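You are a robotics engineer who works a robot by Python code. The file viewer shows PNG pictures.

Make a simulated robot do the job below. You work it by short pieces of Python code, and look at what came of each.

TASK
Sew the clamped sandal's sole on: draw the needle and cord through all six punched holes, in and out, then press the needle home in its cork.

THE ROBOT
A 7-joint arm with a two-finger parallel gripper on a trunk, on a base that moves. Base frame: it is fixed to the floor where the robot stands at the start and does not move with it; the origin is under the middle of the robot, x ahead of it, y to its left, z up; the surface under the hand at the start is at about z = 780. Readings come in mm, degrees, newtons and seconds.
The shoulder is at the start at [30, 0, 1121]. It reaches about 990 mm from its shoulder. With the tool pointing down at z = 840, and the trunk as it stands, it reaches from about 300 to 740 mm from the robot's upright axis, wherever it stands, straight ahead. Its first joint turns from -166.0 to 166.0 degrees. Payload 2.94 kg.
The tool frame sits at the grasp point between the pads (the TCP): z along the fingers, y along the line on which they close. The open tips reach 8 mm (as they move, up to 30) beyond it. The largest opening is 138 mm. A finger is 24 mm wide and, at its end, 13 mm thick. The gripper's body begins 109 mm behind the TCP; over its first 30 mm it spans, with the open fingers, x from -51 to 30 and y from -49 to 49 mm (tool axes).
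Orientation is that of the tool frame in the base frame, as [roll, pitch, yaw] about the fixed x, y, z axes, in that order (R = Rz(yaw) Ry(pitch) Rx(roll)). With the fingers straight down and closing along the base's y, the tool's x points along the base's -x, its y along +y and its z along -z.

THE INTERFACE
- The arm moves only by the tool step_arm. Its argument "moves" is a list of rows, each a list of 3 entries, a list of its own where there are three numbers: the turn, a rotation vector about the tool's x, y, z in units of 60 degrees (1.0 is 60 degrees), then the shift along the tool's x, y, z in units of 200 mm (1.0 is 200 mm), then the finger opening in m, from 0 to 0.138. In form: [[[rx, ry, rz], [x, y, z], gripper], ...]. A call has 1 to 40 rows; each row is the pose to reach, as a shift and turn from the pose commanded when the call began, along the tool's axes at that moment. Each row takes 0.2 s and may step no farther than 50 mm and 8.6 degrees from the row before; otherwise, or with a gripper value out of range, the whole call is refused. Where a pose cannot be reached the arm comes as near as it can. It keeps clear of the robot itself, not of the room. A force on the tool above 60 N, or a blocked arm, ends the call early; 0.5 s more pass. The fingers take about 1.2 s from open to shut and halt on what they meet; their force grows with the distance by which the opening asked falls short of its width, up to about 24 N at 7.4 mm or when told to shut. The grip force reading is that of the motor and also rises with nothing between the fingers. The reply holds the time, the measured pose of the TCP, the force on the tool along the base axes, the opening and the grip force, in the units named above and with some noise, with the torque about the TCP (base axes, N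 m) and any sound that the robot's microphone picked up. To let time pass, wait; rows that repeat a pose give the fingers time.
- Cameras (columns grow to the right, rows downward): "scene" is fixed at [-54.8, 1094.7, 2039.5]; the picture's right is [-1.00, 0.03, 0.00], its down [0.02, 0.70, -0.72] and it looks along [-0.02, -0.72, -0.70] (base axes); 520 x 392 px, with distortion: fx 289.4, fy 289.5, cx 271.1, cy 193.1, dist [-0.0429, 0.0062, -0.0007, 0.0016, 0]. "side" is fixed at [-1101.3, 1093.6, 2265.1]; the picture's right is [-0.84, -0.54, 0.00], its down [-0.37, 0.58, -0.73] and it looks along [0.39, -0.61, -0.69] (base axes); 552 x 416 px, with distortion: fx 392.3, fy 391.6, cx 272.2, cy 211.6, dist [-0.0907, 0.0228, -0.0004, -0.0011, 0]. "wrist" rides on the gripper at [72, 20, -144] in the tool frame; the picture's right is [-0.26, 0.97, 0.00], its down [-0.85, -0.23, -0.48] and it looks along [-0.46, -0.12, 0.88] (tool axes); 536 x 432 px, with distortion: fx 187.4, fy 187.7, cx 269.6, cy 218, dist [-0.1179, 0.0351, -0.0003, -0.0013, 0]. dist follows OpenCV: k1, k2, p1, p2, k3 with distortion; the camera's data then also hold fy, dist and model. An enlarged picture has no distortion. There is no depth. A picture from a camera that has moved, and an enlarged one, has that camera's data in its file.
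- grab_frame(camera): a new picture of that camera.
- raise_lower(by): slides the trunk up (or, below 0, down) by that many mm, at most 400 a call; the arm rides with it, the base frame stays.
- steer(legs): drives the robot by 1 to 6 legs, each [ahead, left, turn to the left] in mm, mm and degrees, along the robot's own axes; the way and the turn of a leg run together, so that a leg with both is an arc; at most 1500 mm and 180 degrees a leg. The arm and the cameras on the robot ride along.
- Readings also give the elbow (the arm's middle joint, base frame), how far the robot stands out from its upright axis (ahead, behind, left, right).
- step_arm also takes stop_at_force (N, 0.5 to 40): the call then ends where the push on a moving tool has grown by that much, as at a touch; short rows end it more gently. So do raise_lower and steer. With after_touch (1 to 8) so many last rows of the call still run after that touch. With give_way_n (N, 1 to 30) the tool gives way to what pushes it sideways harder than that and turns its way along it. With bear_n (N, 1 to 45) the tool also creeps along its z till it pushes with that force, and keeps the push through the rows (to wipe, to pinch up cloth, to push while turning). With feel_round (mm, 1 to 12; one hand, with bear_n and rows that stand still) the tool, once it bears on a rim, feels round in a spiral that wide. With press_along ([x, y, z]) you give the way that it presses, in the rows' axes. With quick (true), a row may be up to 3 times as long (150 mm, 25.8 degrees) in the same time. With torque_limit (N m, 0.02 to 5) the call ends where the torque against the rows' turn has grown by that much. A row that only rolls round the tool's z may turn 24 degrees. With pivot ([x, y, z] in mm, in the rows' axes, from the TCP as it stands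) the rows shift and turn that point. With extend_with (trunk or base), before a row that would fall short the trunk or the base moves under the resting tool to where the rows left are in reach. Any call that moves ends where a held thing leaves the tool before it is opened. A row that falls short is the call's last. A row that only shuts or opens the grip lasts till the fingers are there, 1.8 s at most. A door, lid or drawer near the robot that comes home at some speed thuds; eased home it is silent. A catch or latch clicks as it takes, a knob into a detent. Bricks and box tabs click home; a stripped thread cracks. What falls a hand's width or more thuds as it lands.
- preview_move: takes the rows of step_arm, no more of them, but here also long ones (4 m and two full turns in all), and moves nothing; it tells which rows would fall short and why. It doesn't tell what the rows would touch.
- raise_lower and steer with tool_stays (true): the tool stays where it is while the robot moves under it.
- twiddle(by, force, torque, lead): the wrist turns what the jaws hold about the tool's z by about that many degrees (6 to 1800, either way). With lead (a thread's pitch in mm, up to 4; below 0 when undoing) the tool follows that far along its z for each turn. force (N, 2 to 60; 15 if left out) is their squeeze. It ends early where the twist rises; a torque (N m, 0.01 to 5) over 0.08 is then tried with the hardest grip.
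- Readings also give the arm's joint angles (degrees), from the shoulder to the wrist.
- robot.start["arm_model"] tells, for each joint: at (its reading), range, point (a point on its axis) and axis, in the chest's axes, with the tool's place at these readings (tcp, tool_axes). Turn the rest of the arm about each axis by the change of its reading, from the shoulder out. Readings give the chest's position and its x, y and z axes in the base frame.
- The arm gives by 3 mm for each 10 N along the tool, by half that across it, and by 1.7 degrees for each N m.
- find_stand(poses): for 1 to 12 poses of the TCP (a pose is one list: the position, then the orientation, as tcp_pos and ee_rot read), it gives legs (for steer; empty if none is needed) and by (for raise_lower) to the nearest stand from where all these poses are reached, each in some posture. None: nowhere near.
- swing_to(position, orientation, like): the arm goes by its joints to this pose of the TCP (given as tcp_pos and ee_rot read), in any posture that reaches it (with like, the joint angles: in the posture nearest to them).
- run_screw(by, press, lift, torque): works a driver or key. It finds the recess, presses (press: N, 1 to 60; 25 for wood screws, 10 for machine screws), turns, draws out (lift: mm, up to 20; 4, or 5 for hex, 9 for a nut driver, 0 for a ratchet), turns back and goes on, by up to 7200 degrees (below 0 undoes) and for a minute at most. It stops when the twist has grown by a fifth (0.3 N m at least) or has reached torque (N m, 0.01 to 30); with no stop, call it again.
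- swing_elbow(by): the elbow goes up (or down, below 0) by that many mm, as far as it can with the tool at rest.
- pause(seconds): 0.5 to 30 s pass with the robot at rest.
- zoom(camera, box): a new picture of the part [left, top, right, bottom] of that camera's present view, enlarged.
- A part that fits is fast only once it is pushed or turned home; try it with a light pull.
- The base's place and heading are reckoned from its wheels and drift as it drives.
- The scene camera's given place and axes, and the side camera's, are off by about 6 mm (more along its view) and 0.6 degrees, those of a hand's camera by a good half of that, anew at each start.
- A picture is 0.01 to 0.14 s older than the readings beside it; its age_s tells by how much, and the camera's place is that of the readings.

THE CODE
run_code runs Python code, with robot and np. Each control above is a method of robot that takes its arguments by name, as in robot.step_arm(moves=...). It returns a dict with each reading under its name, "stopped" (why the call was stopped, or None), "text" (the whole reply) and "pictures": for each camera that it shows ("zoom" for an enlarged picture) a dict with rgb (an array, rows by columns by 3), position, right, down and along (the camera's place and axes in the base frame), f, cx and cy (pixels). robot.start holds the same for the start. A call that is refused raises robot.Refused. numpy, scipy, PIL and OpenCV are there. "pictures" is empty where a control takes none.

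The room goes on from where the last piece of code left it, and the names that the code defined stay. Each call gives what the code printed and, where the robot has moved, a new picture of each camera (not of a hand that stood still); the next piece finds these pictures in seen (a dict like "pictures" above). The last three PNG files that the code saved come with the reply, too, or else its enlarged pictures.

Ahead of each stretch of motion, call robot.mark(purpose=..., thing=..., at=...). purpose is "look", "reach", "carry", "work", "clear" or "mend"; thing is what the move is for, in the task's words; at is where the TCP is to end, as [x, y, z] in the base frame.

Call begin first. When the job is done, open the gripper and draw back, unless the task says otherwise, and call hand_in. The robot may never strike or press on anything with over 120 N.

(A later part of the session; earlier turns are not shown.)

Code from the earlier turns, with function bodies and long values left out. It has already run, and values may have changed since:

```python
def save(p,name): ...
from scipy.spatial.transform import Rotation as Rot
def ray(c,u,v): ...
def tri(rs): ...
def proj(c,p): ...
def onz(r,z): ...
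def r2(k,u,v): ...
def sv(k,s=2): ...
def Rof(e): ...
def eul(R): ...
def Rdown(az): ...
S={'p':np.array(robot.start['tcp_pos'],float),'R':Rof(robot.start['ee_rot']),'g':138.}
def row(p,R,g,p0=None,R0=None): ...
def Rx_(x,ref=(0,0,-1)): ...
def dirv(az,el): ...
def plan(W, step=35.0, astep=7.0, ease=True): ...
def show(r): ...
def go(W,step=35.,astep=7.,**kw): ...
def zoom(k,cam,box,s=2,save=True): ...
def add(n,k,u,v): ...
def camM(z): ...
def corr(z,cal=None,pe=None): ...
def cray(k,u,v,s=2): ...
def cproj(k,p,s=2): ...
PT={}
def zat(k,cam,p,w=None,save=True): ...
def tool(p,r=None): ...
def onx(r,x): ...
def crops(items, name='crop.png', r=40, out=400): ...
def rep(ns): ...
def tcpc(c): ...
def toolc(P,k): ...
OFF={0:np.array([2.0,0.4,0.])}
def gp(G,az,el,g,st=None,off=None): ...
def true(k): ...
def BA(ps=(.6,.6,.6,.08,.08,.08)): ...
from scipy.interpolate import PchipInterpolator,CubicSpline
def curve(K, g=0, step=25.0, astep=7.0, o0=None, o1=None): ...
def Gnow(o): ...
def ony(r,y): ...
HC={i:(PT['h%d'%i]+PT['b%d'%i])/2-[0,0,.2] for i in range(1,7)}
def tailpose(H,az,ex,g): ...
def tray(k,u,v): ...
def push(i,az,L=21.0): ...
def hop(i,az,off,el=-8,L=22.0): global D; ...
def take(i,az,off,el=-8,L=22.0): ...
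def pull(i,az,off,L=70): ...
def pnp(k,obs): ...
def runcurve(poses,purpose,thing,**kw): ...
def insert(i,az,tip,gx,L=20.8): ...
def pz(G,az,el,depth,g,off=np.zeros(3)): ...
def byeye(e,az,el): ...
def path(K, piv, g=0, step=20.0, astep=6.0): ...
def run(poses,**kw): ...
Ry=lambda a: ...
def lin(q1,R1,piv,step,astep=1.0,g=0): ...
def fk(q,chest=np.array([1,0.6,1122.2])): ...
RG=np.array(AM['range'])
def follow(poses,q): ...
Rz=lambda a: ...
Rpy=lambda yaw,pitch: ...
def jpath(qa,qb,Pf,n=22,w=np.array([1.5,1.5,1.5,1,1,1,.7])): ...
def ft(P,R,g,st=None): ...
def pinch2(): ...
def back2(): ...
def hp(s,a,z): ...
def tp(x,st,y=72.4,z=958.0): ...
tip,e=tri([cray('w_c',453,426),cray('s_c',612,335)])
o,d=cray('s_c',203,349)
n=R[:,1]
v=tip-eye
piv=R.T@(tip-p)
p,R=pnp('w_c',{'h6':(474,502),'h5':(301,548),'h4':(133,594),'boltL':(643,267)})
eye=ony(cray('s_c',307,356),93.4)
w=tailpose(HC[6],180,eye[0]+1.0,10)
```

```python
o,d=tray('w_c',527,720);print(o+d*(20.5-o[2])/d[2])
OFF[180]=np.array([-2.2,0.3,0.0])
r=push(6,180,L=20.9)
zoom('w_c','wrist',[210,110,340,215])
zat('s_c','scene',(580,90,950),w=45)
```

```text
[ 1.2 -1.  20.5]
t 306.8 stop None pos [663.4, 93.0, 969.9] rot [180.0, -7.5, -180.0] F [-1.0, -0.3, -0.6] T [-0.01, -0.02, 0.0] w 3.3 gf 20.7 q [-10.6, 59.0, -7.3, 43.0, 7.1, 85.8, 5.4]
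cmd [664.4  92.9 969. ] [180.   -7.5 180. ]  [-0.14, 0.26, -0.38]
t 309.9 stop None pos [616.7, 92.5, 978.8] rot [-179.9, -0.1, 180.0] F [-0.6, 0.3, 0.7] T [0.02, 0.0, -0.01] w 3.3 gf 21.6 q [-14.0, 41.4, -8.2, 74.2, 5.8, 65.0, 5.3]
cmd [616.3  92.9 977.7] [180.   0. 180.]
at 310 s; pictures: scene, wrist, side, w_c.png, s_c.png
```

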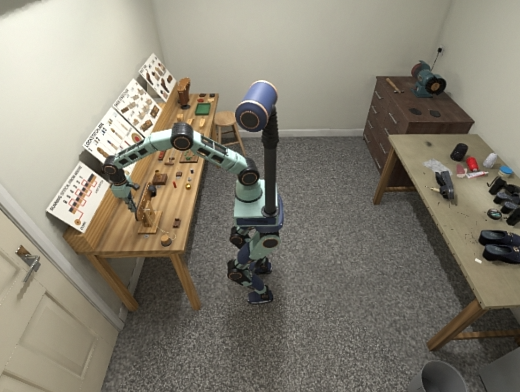

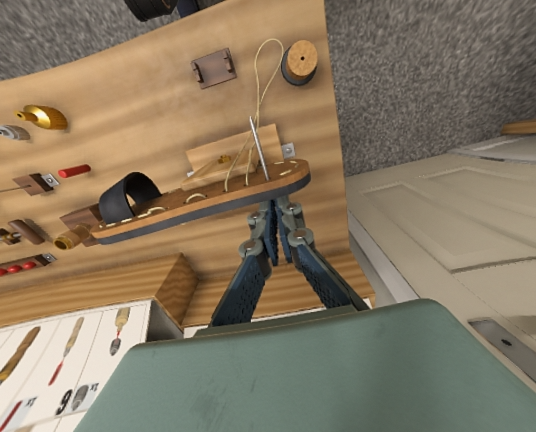

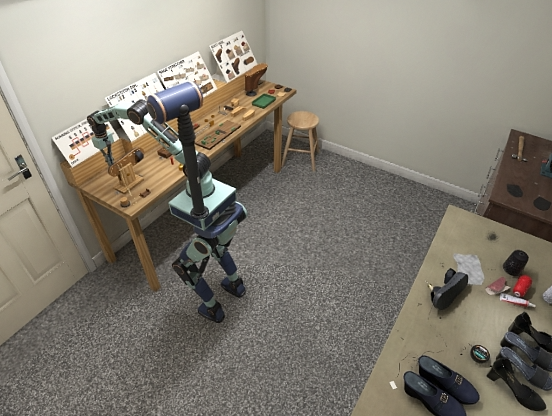

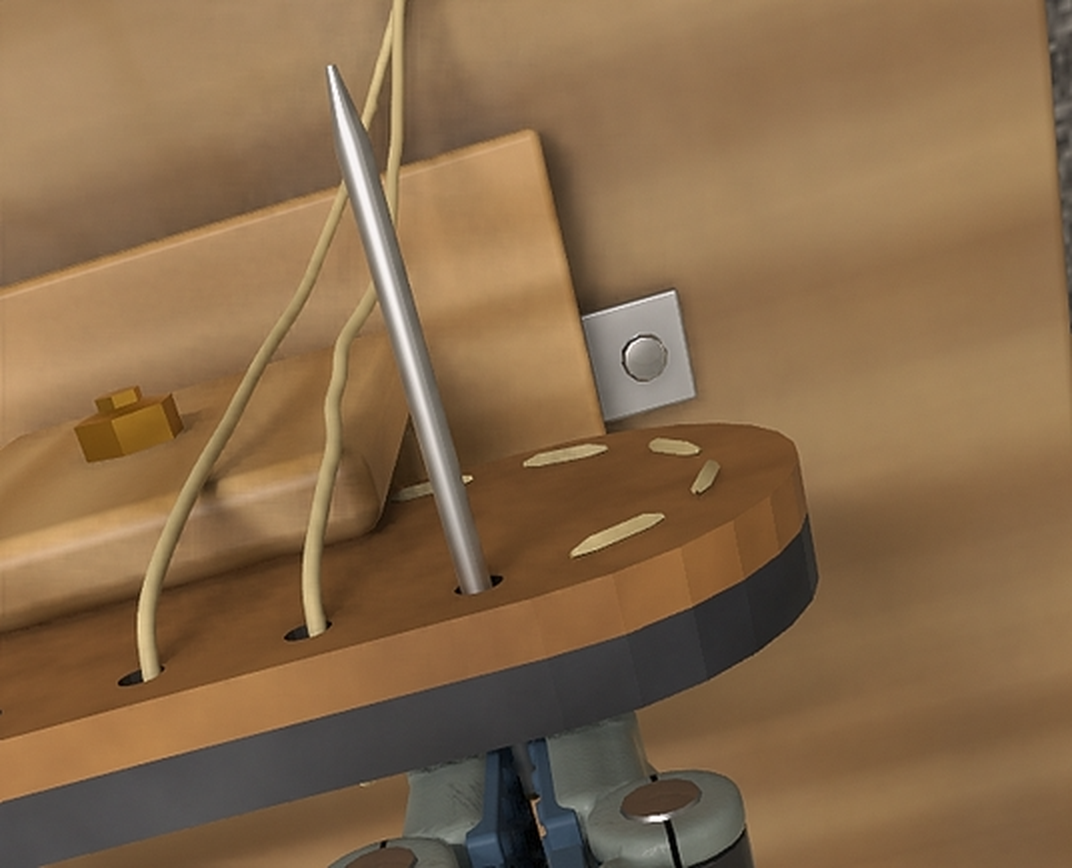

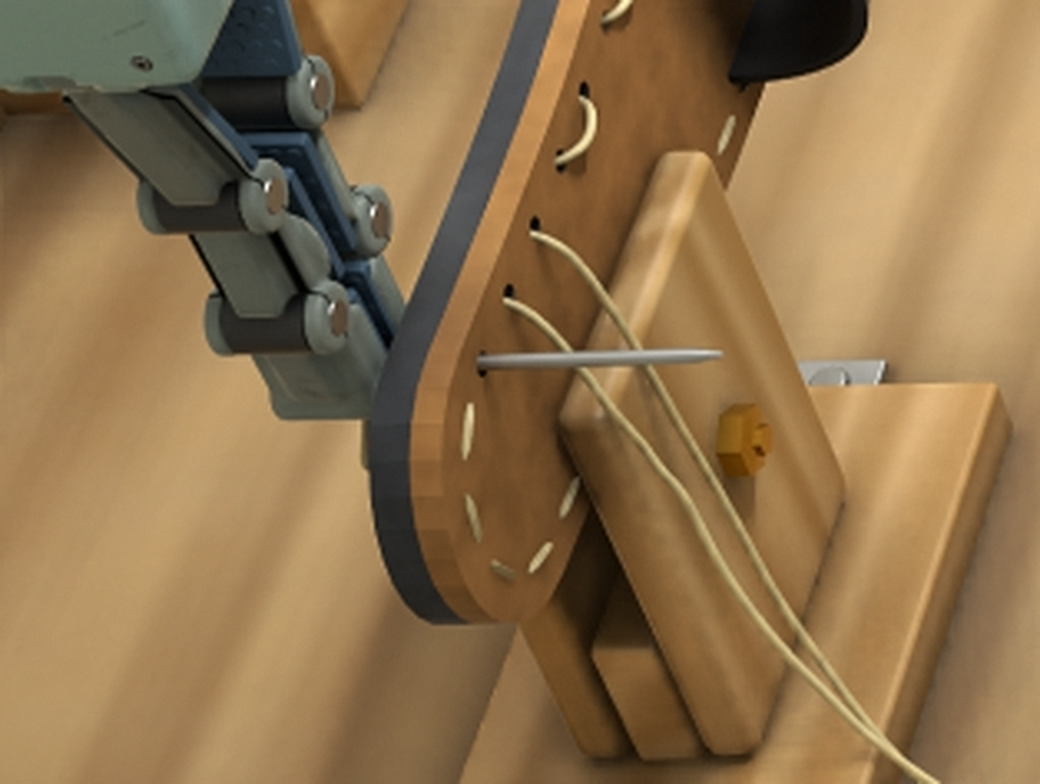

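```python
p,R=pnp('w_c',{'h6':(479,586),'h5':(307,631),'h4':(141,676),'boltL':(644,357)})
print(ony(cray('s_c',724,354),93.2)); print(RG.T)
D=21.0;h6=np.array(PT['h6']);ck=np.array(PT['cork']);o=np.zeros(3)
def Rae(az,el): 
    return Rdown(az)@Rot.from_rotvec([0,np.radians(el),0]).as_matrix()
print(np.allclose(Rae(140,6),Rx_(dirv(140,6))),Rae(142,-90))
def gq(G,az,el,g=0,off=o,tilt=0):
    R=Rae(az,el);return (np.array(G,float)-off-D*R[:,2],R,g)
q0=np.array(S['r']['joint angles'])
for azc in (150,142,130,115,100):
    K=np.array([[570,93,958,180,0],[500,100,960,170,0],[*(h6+300*dirv(147,5)),147,5],[*(h6+690*dirv(146,5)),146,5],[200,400,1000,(146+azc)/2,-30],[380,250,930,azc,-70],[474,170,885,azc,-90],[474,170,836,azc,-90]])
    f=PchipInterpolator(np.arange(len(K)),K);ps=[gq(k[:3],k[3],k[4]) for k in f(np.linspace(0,len(K)-1,36))]
    out=follow(ps,q0)
    print(azc,out[-1][0],max(e for _,e in out),robot.preview_move(moves=[row(*q) for q in ps])['text'])
```

```text
res [-0.7 -0.7  0.4  0.1 -0.1  0.1  0.8 -0. ] true-cmd [-2.  -0.1  0.6] [-179.9   -0.1  180. ]
[530.4  93.2 959.5]
[[-164.  -84. -147.    2. -164. -115. -172.]
 [ 164.  118.  147.  147.  164.  115.  172.]]
True [[-0.   0.6  0.8]
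 [ 0.   0.8 -0.6]
 [-1.   0.  -0. ]]
150 [-97.1  87.3 -37.1 109.3 -57.5  50.8 172. ] 0.016616529447692385 every row is in reach
142 [-80.3  79.1 -23.  102.2 -64.7  69.3 170.8] 9.913635810986207e-05 every row is in reach
130 [-75.4  80.6 -22.6  90.2 -54.1  76.8 159.4] 8.759827563056793e-05 every row is in reach
115 [-68.3  84.7 -22.2  73.2 -44.2  89.4 148.9] 8.759827563056793e-05 every row is in reach
100 [-60.   91.7 -22.4  52.3 -37.3 104.9 140.9] 9.056217357785602e-05 every row is in reach
at 313 s; pictures: scene, wrist, side
```

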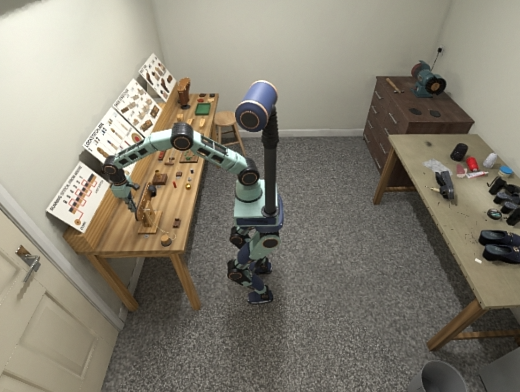

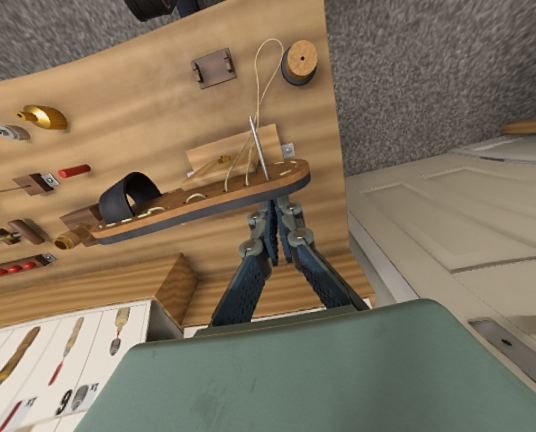

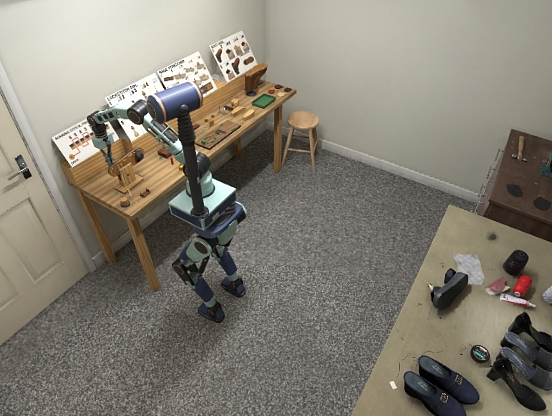

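```python
off=np.array([-1.8,0.1,0.3])
r=hop(6,180,off)
zoom('w_c','wrist',[210,140,340,245])
zat('s_c','scene',(580,90,950),w=45)
```

```text
t 314.3 stop None pos [567.9, 92.8, 993.8] rot [-179.6, 8.0, -179.9] F [0.0, 0.3, 0.2] T [0.0, 0.02, 0.02] w 13.0 gf 0.2 q [-17.6, 27.7, -9.1, 95.6, 3.5, 49.1, 7.6]
cmd [569.2  93.1 992.5] [180.   8. 180.]
at 314 s; pictures: scene, wrist, side, w_c.png, s_c.png
```

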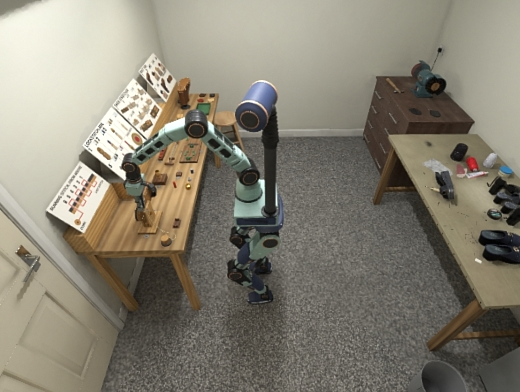

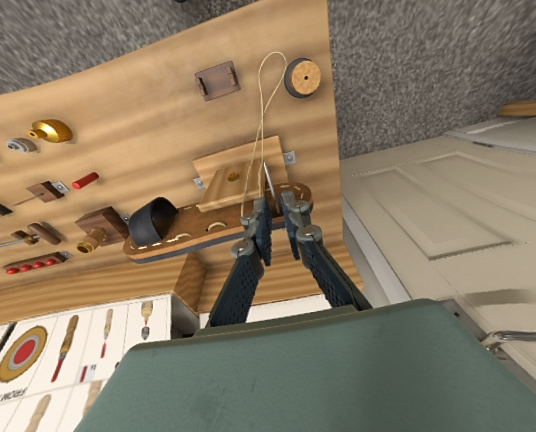

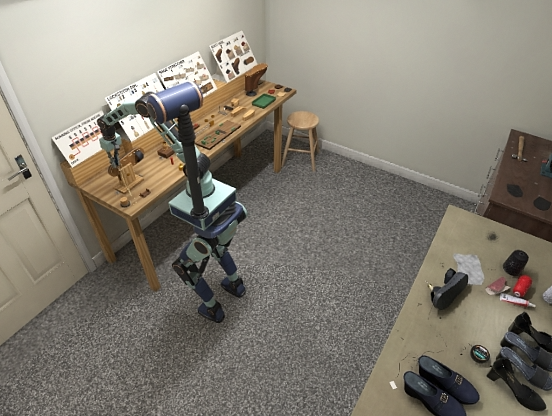

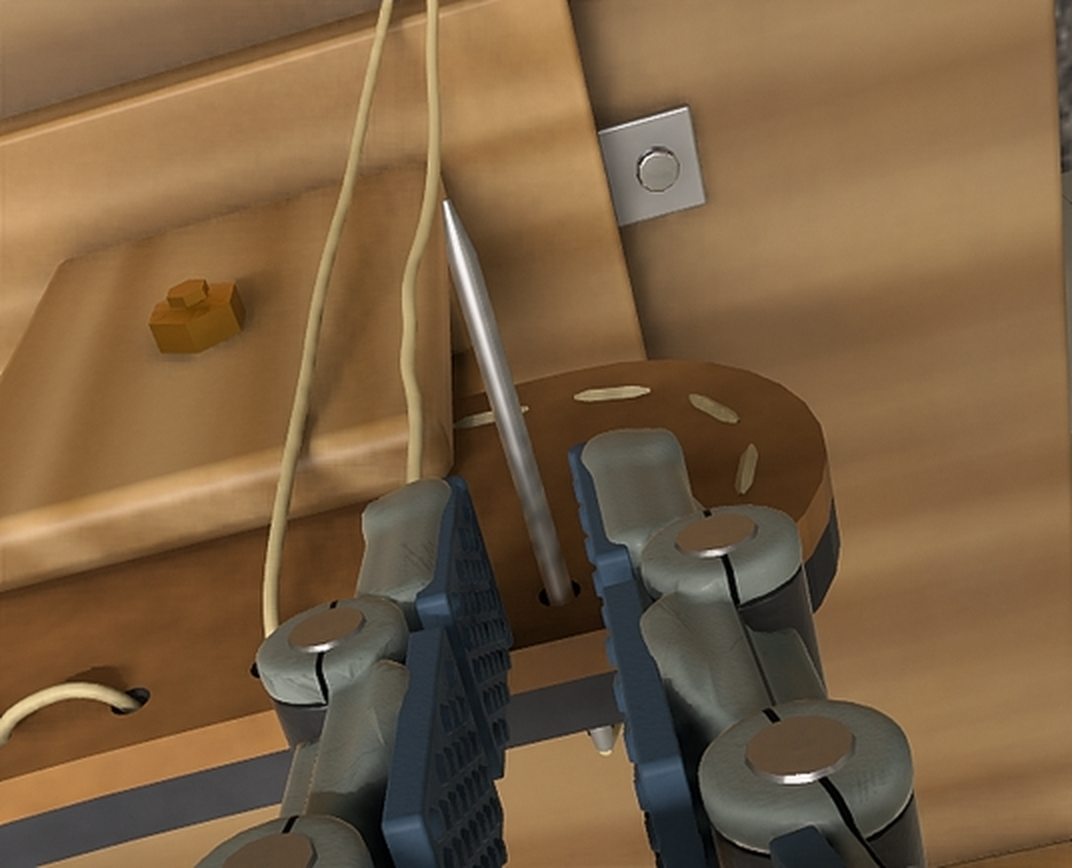

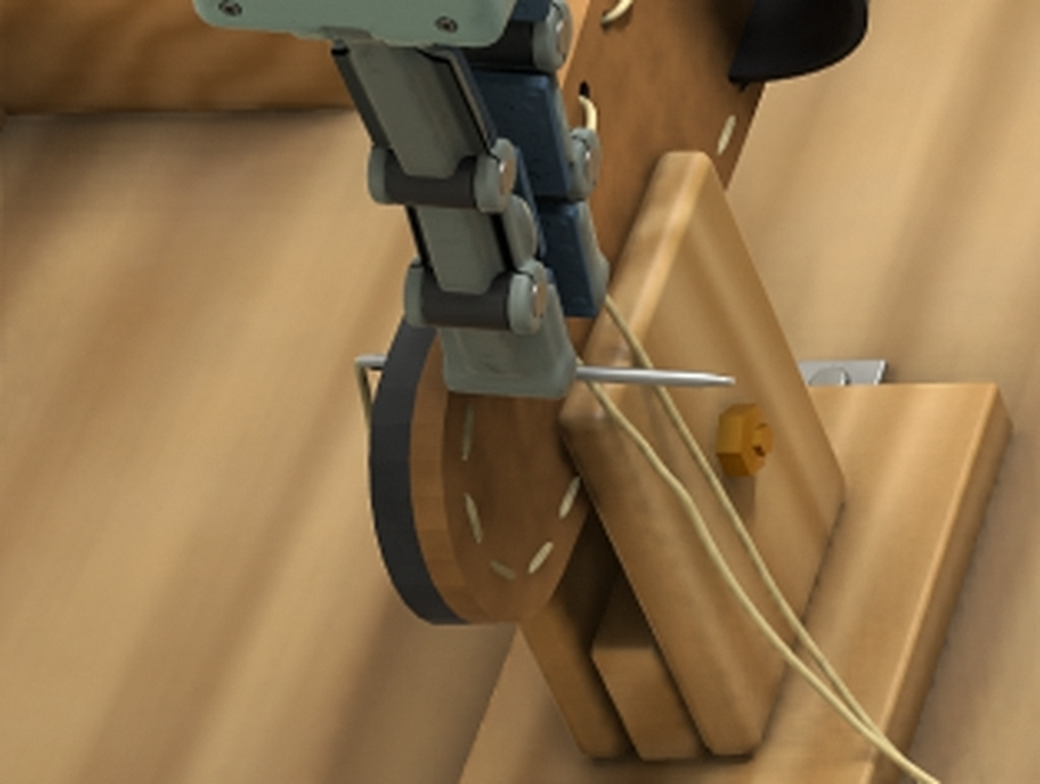

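```python
p,R=pnp('w_c',{'h6':(559.5,594.5),'h3':(131,701),'boltL':(657,169)})
t,e=tri([cray('w_c',446,201),cray('s_c',736,381)]);print(t,e)
off=np.round(p-S['p'],1);print(off);assert np.abs(off).max()<3
take(6,180,off,L=21.9)
r=pull(6,180,off,L=60)
zoom('w_c','wrist',[220,150,330,239])
zat('s_c','scene',(560,90,950),w=50)
```

```text
res [ 0.2 -1.2 -0.9  0.8  0.9  0.3] true-cmd [-2.4 -0.   0.2] [-179.8    8.1 -180. ]
[531.1  92.4 949.6] [0.3256005498851218, 0.32560054988503434]
[-2.4 -0.   0.2]
t 315.5 stop None pos [569.8, 92.3, 976.5] rot [-179.6, 7.9, 180.0] F [-2.5, -0.4, 2.4] T [-0.04, 0.03, -0.03] w 13.0 gf 0.1 q [-17.3, 29.3, -8.9, 96.0, 3.7, 47.3, 7.4]
cmd [570.9  93.2 975.6] [180.   8. 180.]  
t 316.3 stop None pos [569.3, 93.3, 974.8] rot [-179.6, 7.9, -179.9] F [-2.9, 0.5, 0.0] T [0.0, 0.07, 0.02] w 2.8 gf 20.6 q [-17.3, 29.5, -8.9, 95.8, 3.8, 47.5, 7.4]
cmd [570.9  93.2 975.6] [180.   8. 180.]  [-1.99, -0.05, 0.55]
t 317.5 stop stopped in row 3: the force on the tool changed by as much as was asked; the commanded pose now lies on the row's line, as far along as the tool got pos [567.0, 92.1, 975.4] rot [-179.9, 5.6, 180.0] F [0.5, -0.1, 1.0] T [0.0, -0.01, -0.04] w 2.8 gf 20.6 q [-16.8, 30.1, -8.6, 94.3, 4.1, 50.3, 7.1]
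cmd [567.1  93.2 976.1] [180.    6.2 180. ]
at 318 s; pictures: scene, wrist, side, w_c.png, s_c.png
```

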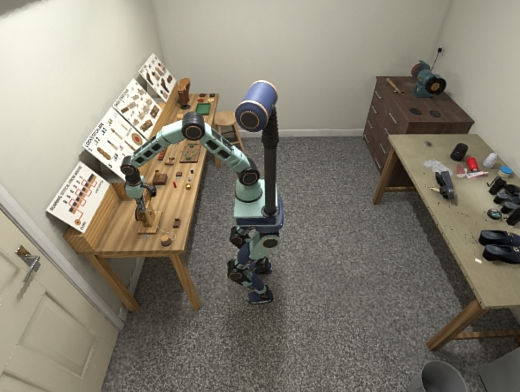

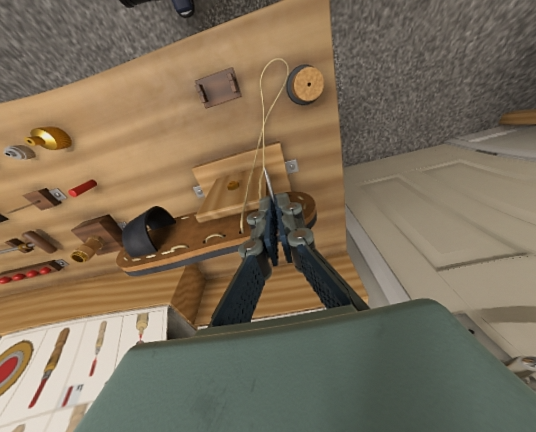

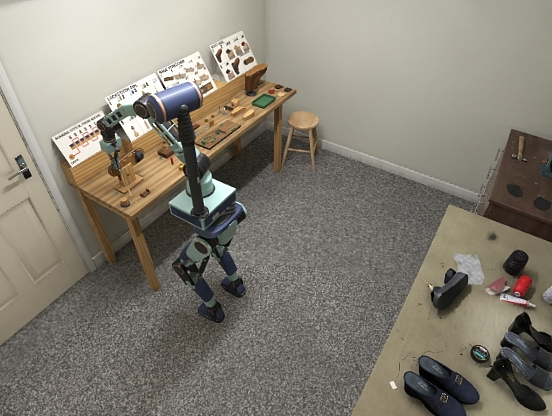

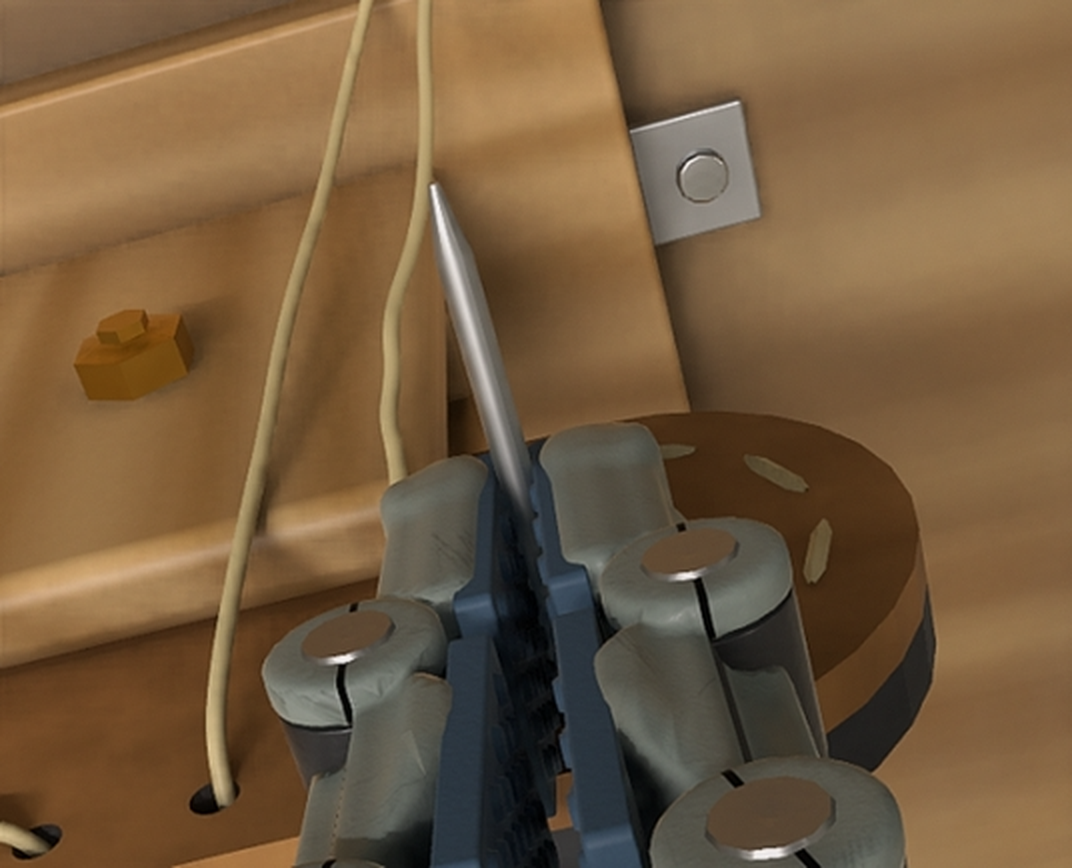

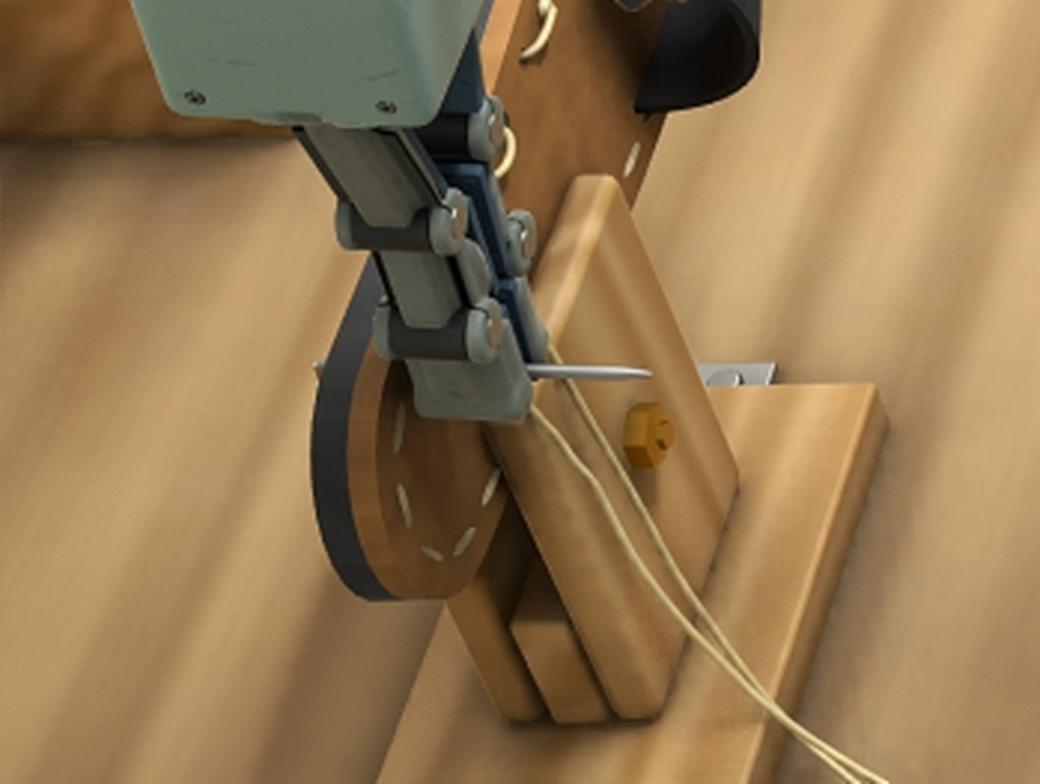

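```python
p,R=pnp('w_c',{'h4':(214.5,797.5),'h3':(37,840),'boltL':(702,175)})
t,e=tri([cray('w_c',434,184),cray('s_c',654,374)]);print(t,e,R.T@(t-p))
zat('s_e','scene',(575,93,955),w=26)
print(cproj('s_e',t),cproj('s_e',t-81.7*R[:,0]))
for x in (585.1,601.4): print(t+R[:,0]*(x-t[0])/R[0,0])
```

```text
res [ 0.2 -1.6 -0.6  1.2  0.5  0.2] true-cmd [-1.5 -0.2  0.2] [-179.9    5.7  180. ]
[527.   93.1 953.3] [0.3420839117308095, 0.3420839117307986] [40.7  0.1 19.1]
[796.  367.2] [310.9 344.7]
[585.1  93.  959.1]
[601.4  93.  960.7]
at 318 s; pictures: s_e.png
```

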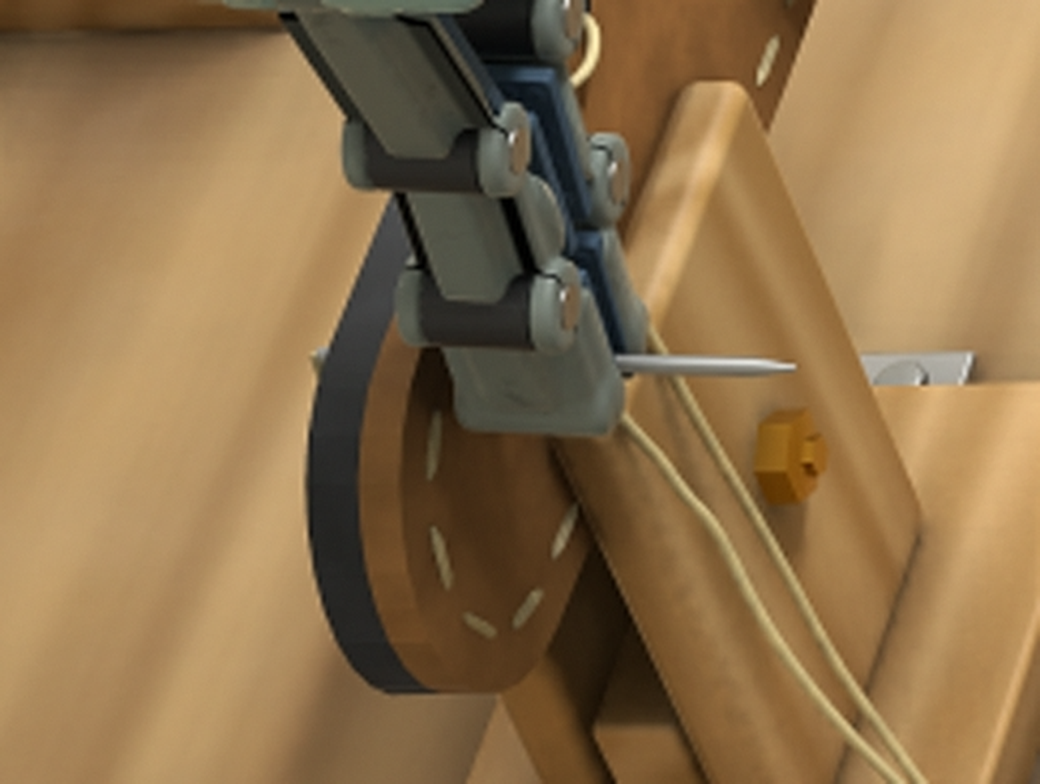

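```python
off=np.array([-1.5,-0.2,0.2]);D=20.5;H=HC[6]
W=[gp(H+34*dirv(180,-1.5),180,-3.4,0,3,off),gp(H+46*dirv(180,0),180,-1.9,0,4,off),gp(H+70*dirv(180,0),180,-1.9,0,5,off)]
robot.mark(purpose='work',thing='needle and cord out of hole 6',at=W[-1][0].tolist())
r=go(W,stop_at_force=6)
zoom('w_c','wrist',[220,150,330,239])
zat('s_c','scene',(560,90,930),w=60)
```

```text
t 320.1 stop None pos [522.0, 93.0, 978.7] rot [-179.9, 1.1, -180.0] F [-0.9, 0.3, -0.4] T [0.0, -0.01, 0.01] w 2.8 gf 21.4 q [-17.1, 26.9, -8.1, 99.0, 4.3, 53.3, 7.4]
cmd [524.   93.4 977.9] [180.    1.9 180. ]
at 320 s; pictures: scene, wrist, side, w_c.png, s_c.png
```

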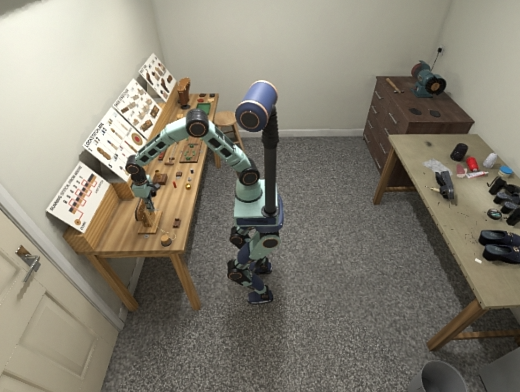

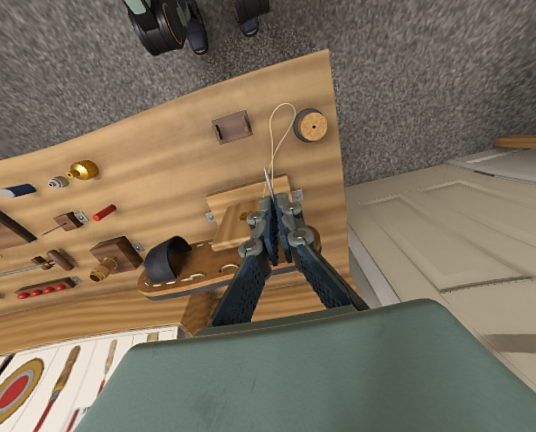

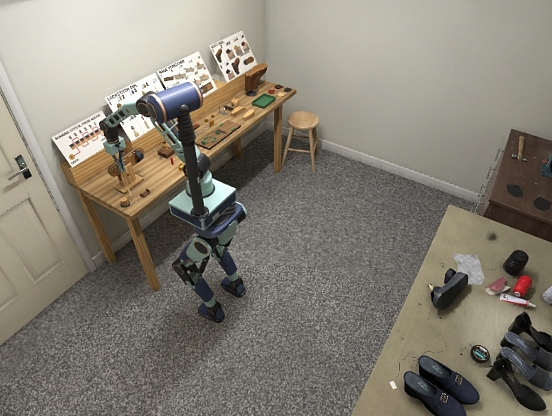

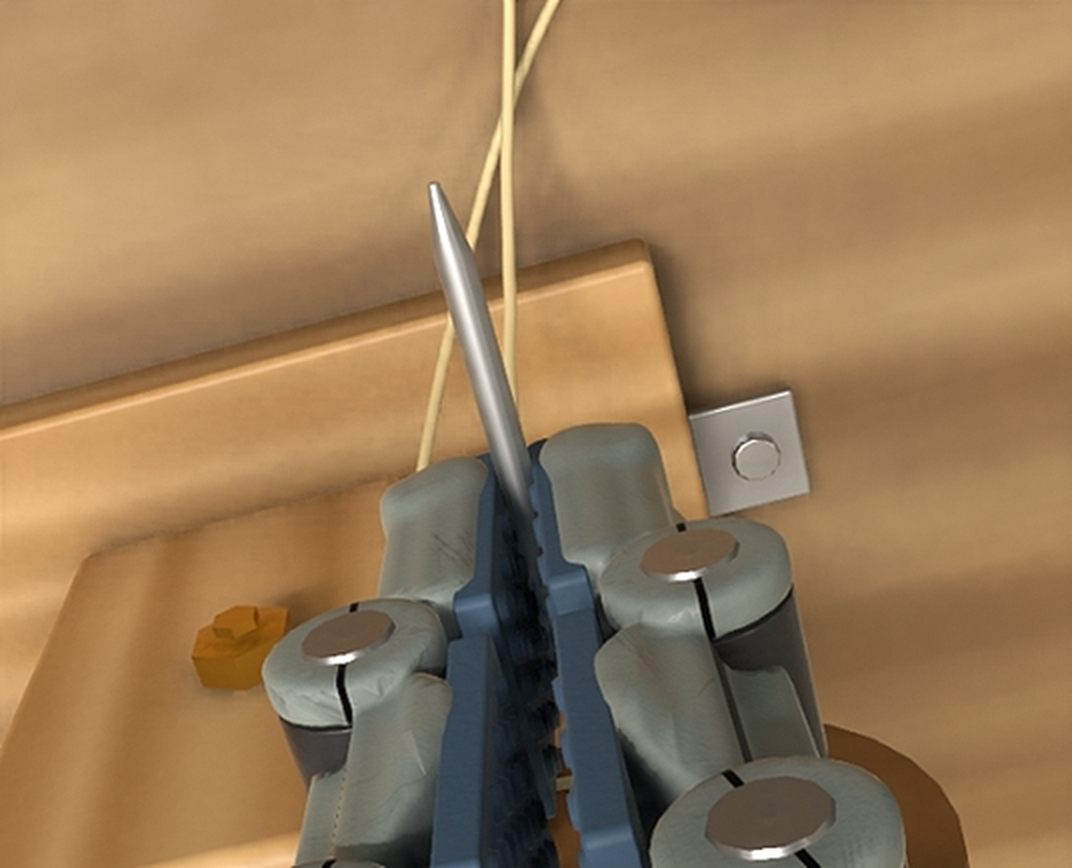

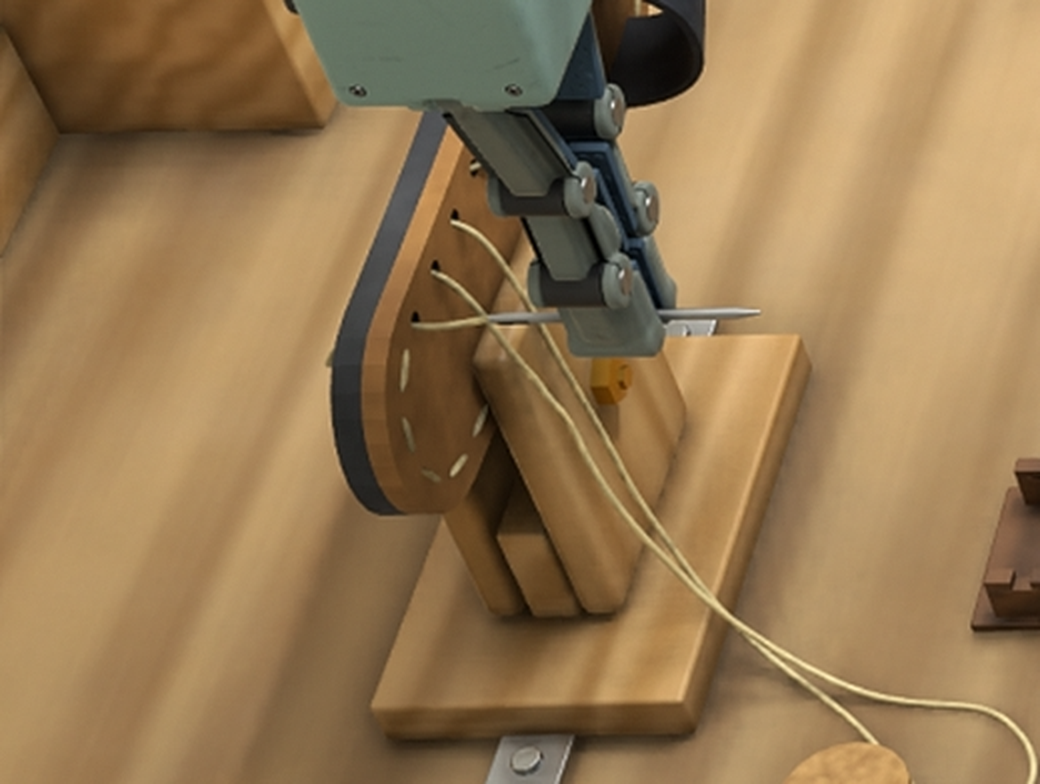

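```python
az=146;dv=dirv(az,6);o6=off.copy()
K=[[*Gnow(o6),180,-1.9],[*(h6+140*dirv(158,4)),158,2],[*(h6+260*dirv(148,6)),148,4],[*(h6+380*dv),az,4],[*(h6+620*dv),az,4]]
poses=curve(K,0,16,7,o6,o6)
r=runcurve(poses,'work','cord through holes 5 and 6',stop_at_force=5)
zoom('w_c','wrist',[220,150,330,239])
zat('s_c','scene',(560,50,930),w=50)
```

```text
38 every row is in reach
t 343.3 stop None pos [75.1, 434.4, 1048.9] rot [-179.4, -4.4, 146.1] F [0.0, -0.8, 0.2] T [0.06, 0.0, 0.03] w 2.8 gf 20.4 q [-70.7, 12.6, 12.2, 107.4, 1.9, 58.9, 115.5]
cmd [  76.6  437.4 1042.9] [-180.   -4.  146.]
at 344 s; pictures: scene, wrist, side, w_c.png, s_c.png
```

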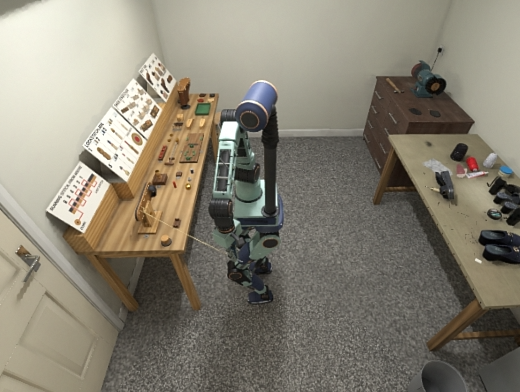

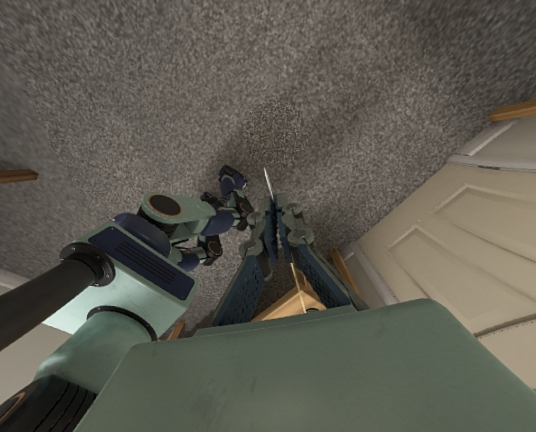

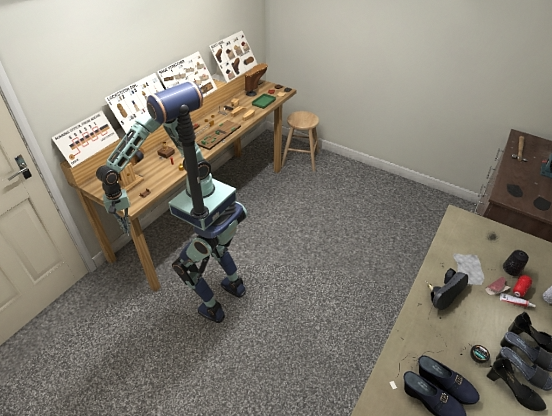

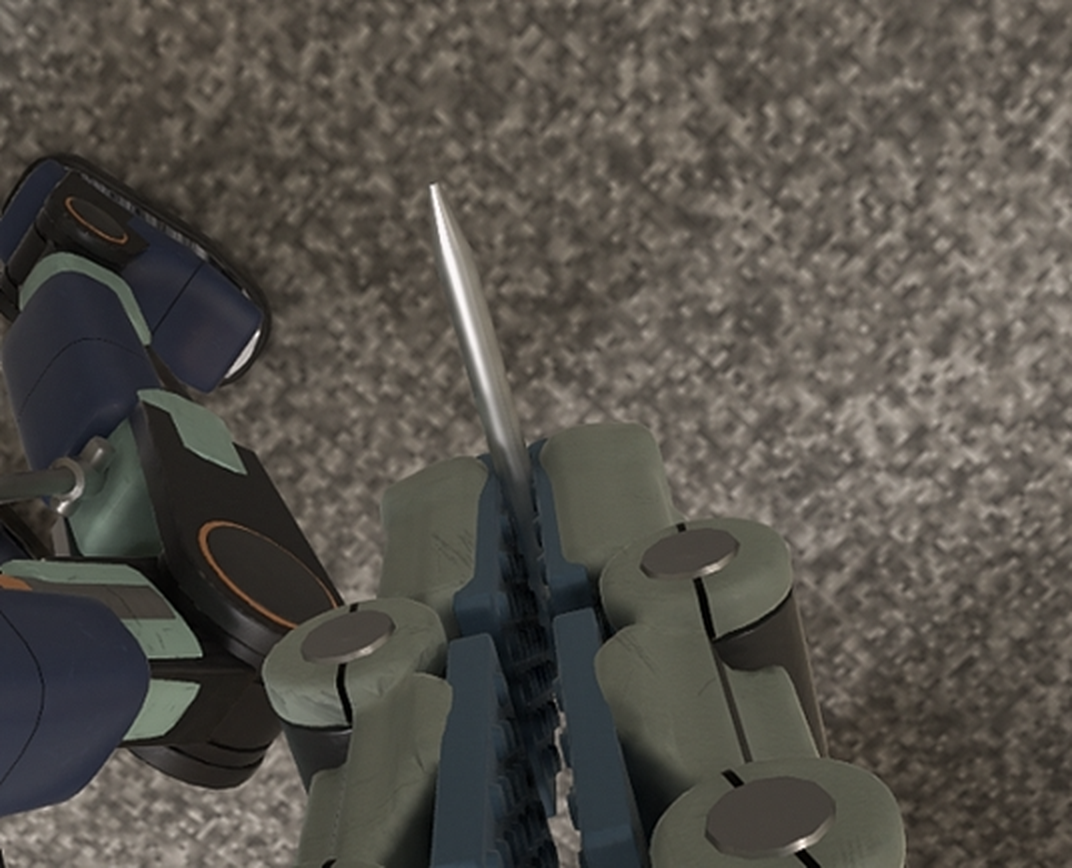

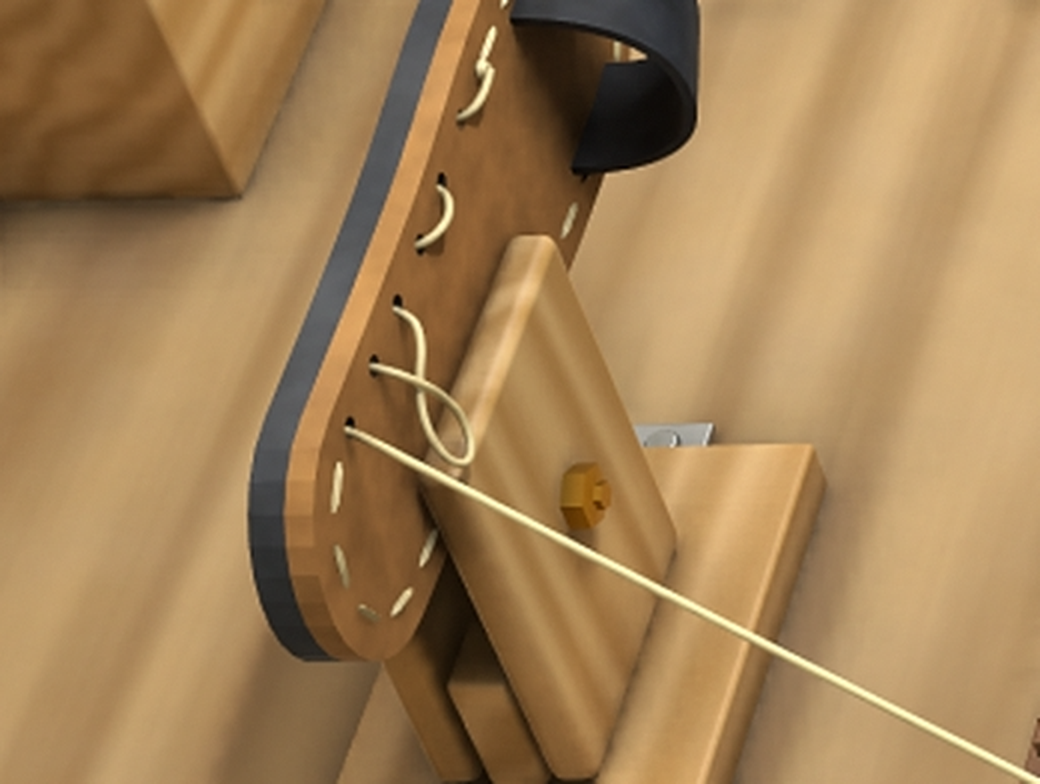

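```python
poses=plan([gp(h6+682*dv,az,4,0,4.5,o6),gp(h6+728*dv,az,4,0,1.8,o6)],35,7)
r=runcurve(poses,'work','stitch between holes 4 and 5',stop_at_force=6)
print((Gnow(o6)-h6)@dv)
zoom('w_c','wrist',[220,150,330,239])
zat('s_c','scene',(575,50,945),w=36)
```

```text
40 every row is in reach
t 350.8 stop stopped in row 32: the force on the tool changed by as much as was asked; the commanded pose now lies on the row's line, as far along as the tool got pos [5.5, 484.6, 1058.2] rot [-179.2, -3.8, 146.0] F [4.1, -2.7, -0.6] T [-0.08, -0.06, 0.03] w 2.8 gf 21.9 q [-73.3, 19.7, 22.1, 97.2, -4.2, 62.7, 130.0]
cmd [   5.   485.6 1051.9] [-180.   -4.  146.]  
706.7692307692306
at 351 s; pictures: scene, wrist, side, w_c.png, s_c.png
```

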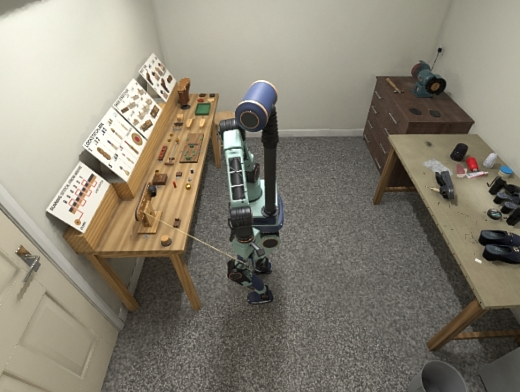

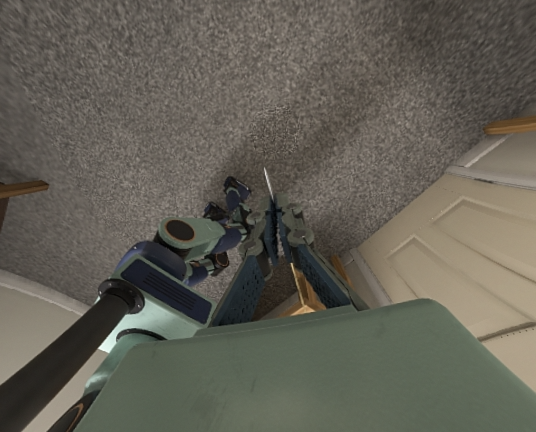

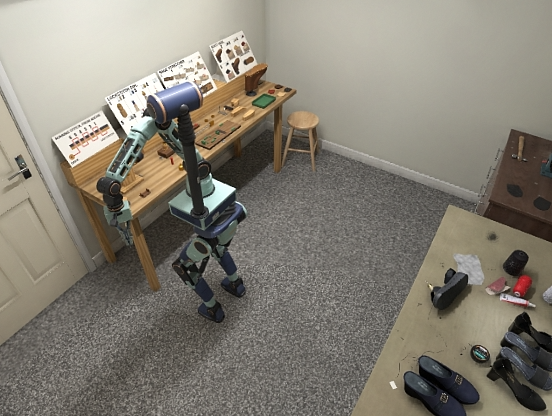

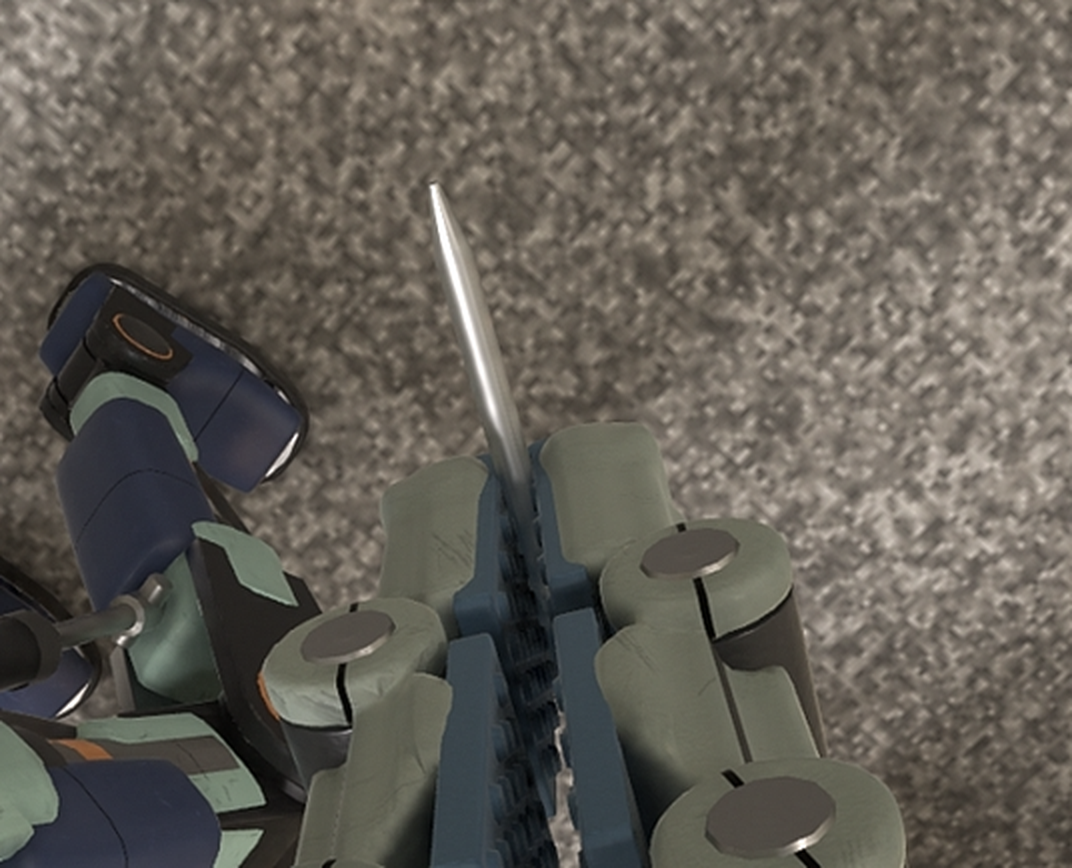

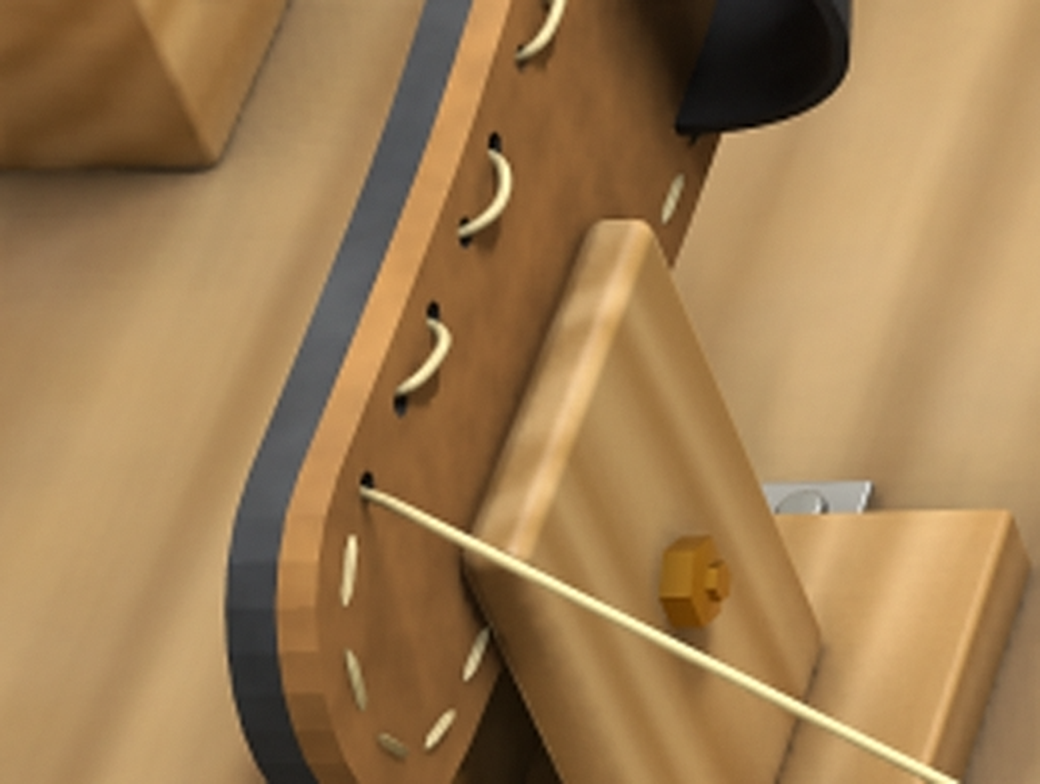

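```python
def curve2(K,g=0,step=25.,astep=7.,off=np.zeros(3)):
    K=np.array(K,float)
    w=lambda d:np.maximum(np.linalg.norm(d[:,:3],axis=1)/step,np.linalg.norm(d[:,3:],axis=1)/astep)
    t=np.r_[0,np.cumsum(w(np.diff(K,axis=0)))];f=PchipInterpolator(t,K)
    tt=np.linspace(0,t[-1],2000);s=np.r_[0,np.cumsum(w(np.diff(f(tt),axis=0)))]
    n=int(np.ceil(s[-1]))+3;v=np.ones(n);v[[0,-1]]=.25;v[[1,-2]]=.5;v[[2,-3]]=.75;u=np.cumsum(v)/v.sum()
    return [gq(q[:3],q[3],q[4],g,off) for q in f(np.interp(u*s[-1],s,tt))]
K=[[*Gnow(np.zeros(3)),146,4],[200,470,1020,140,-25],[330,400,975,133,-60],[430,265,915,130,-86],[474,170,882,130,-91.9]]
poses=curve2(K,0,22,6)
r=runcurve(poses,'carry','needle to its cork')
zoom('w_c','wrist',[190,80,350,209])
zat('s_c','scene',(474,170,850),w=50)
zat('d_c','side',(474,170,850),w=50)
```

```text
33 every row is in reach
t 357.7 stop None pos [457.2, 184.7, 883.0] rot [-23.8, 88.6, -73.7] F [-0.3, -0.6, -1.4] T [0.0, 0.0, -0.01] w 2.8 gf 21.0 q [-71.9, 72.6, -17.8, 95.8, -60.6, 82.0, 160.7]
cmd [460.8 185.7 881.3] [ -0.   88.1 -50. ]
at 359 s; pictures: scene, wrist, side, w_c.png, s_c.png, d_c.png
```

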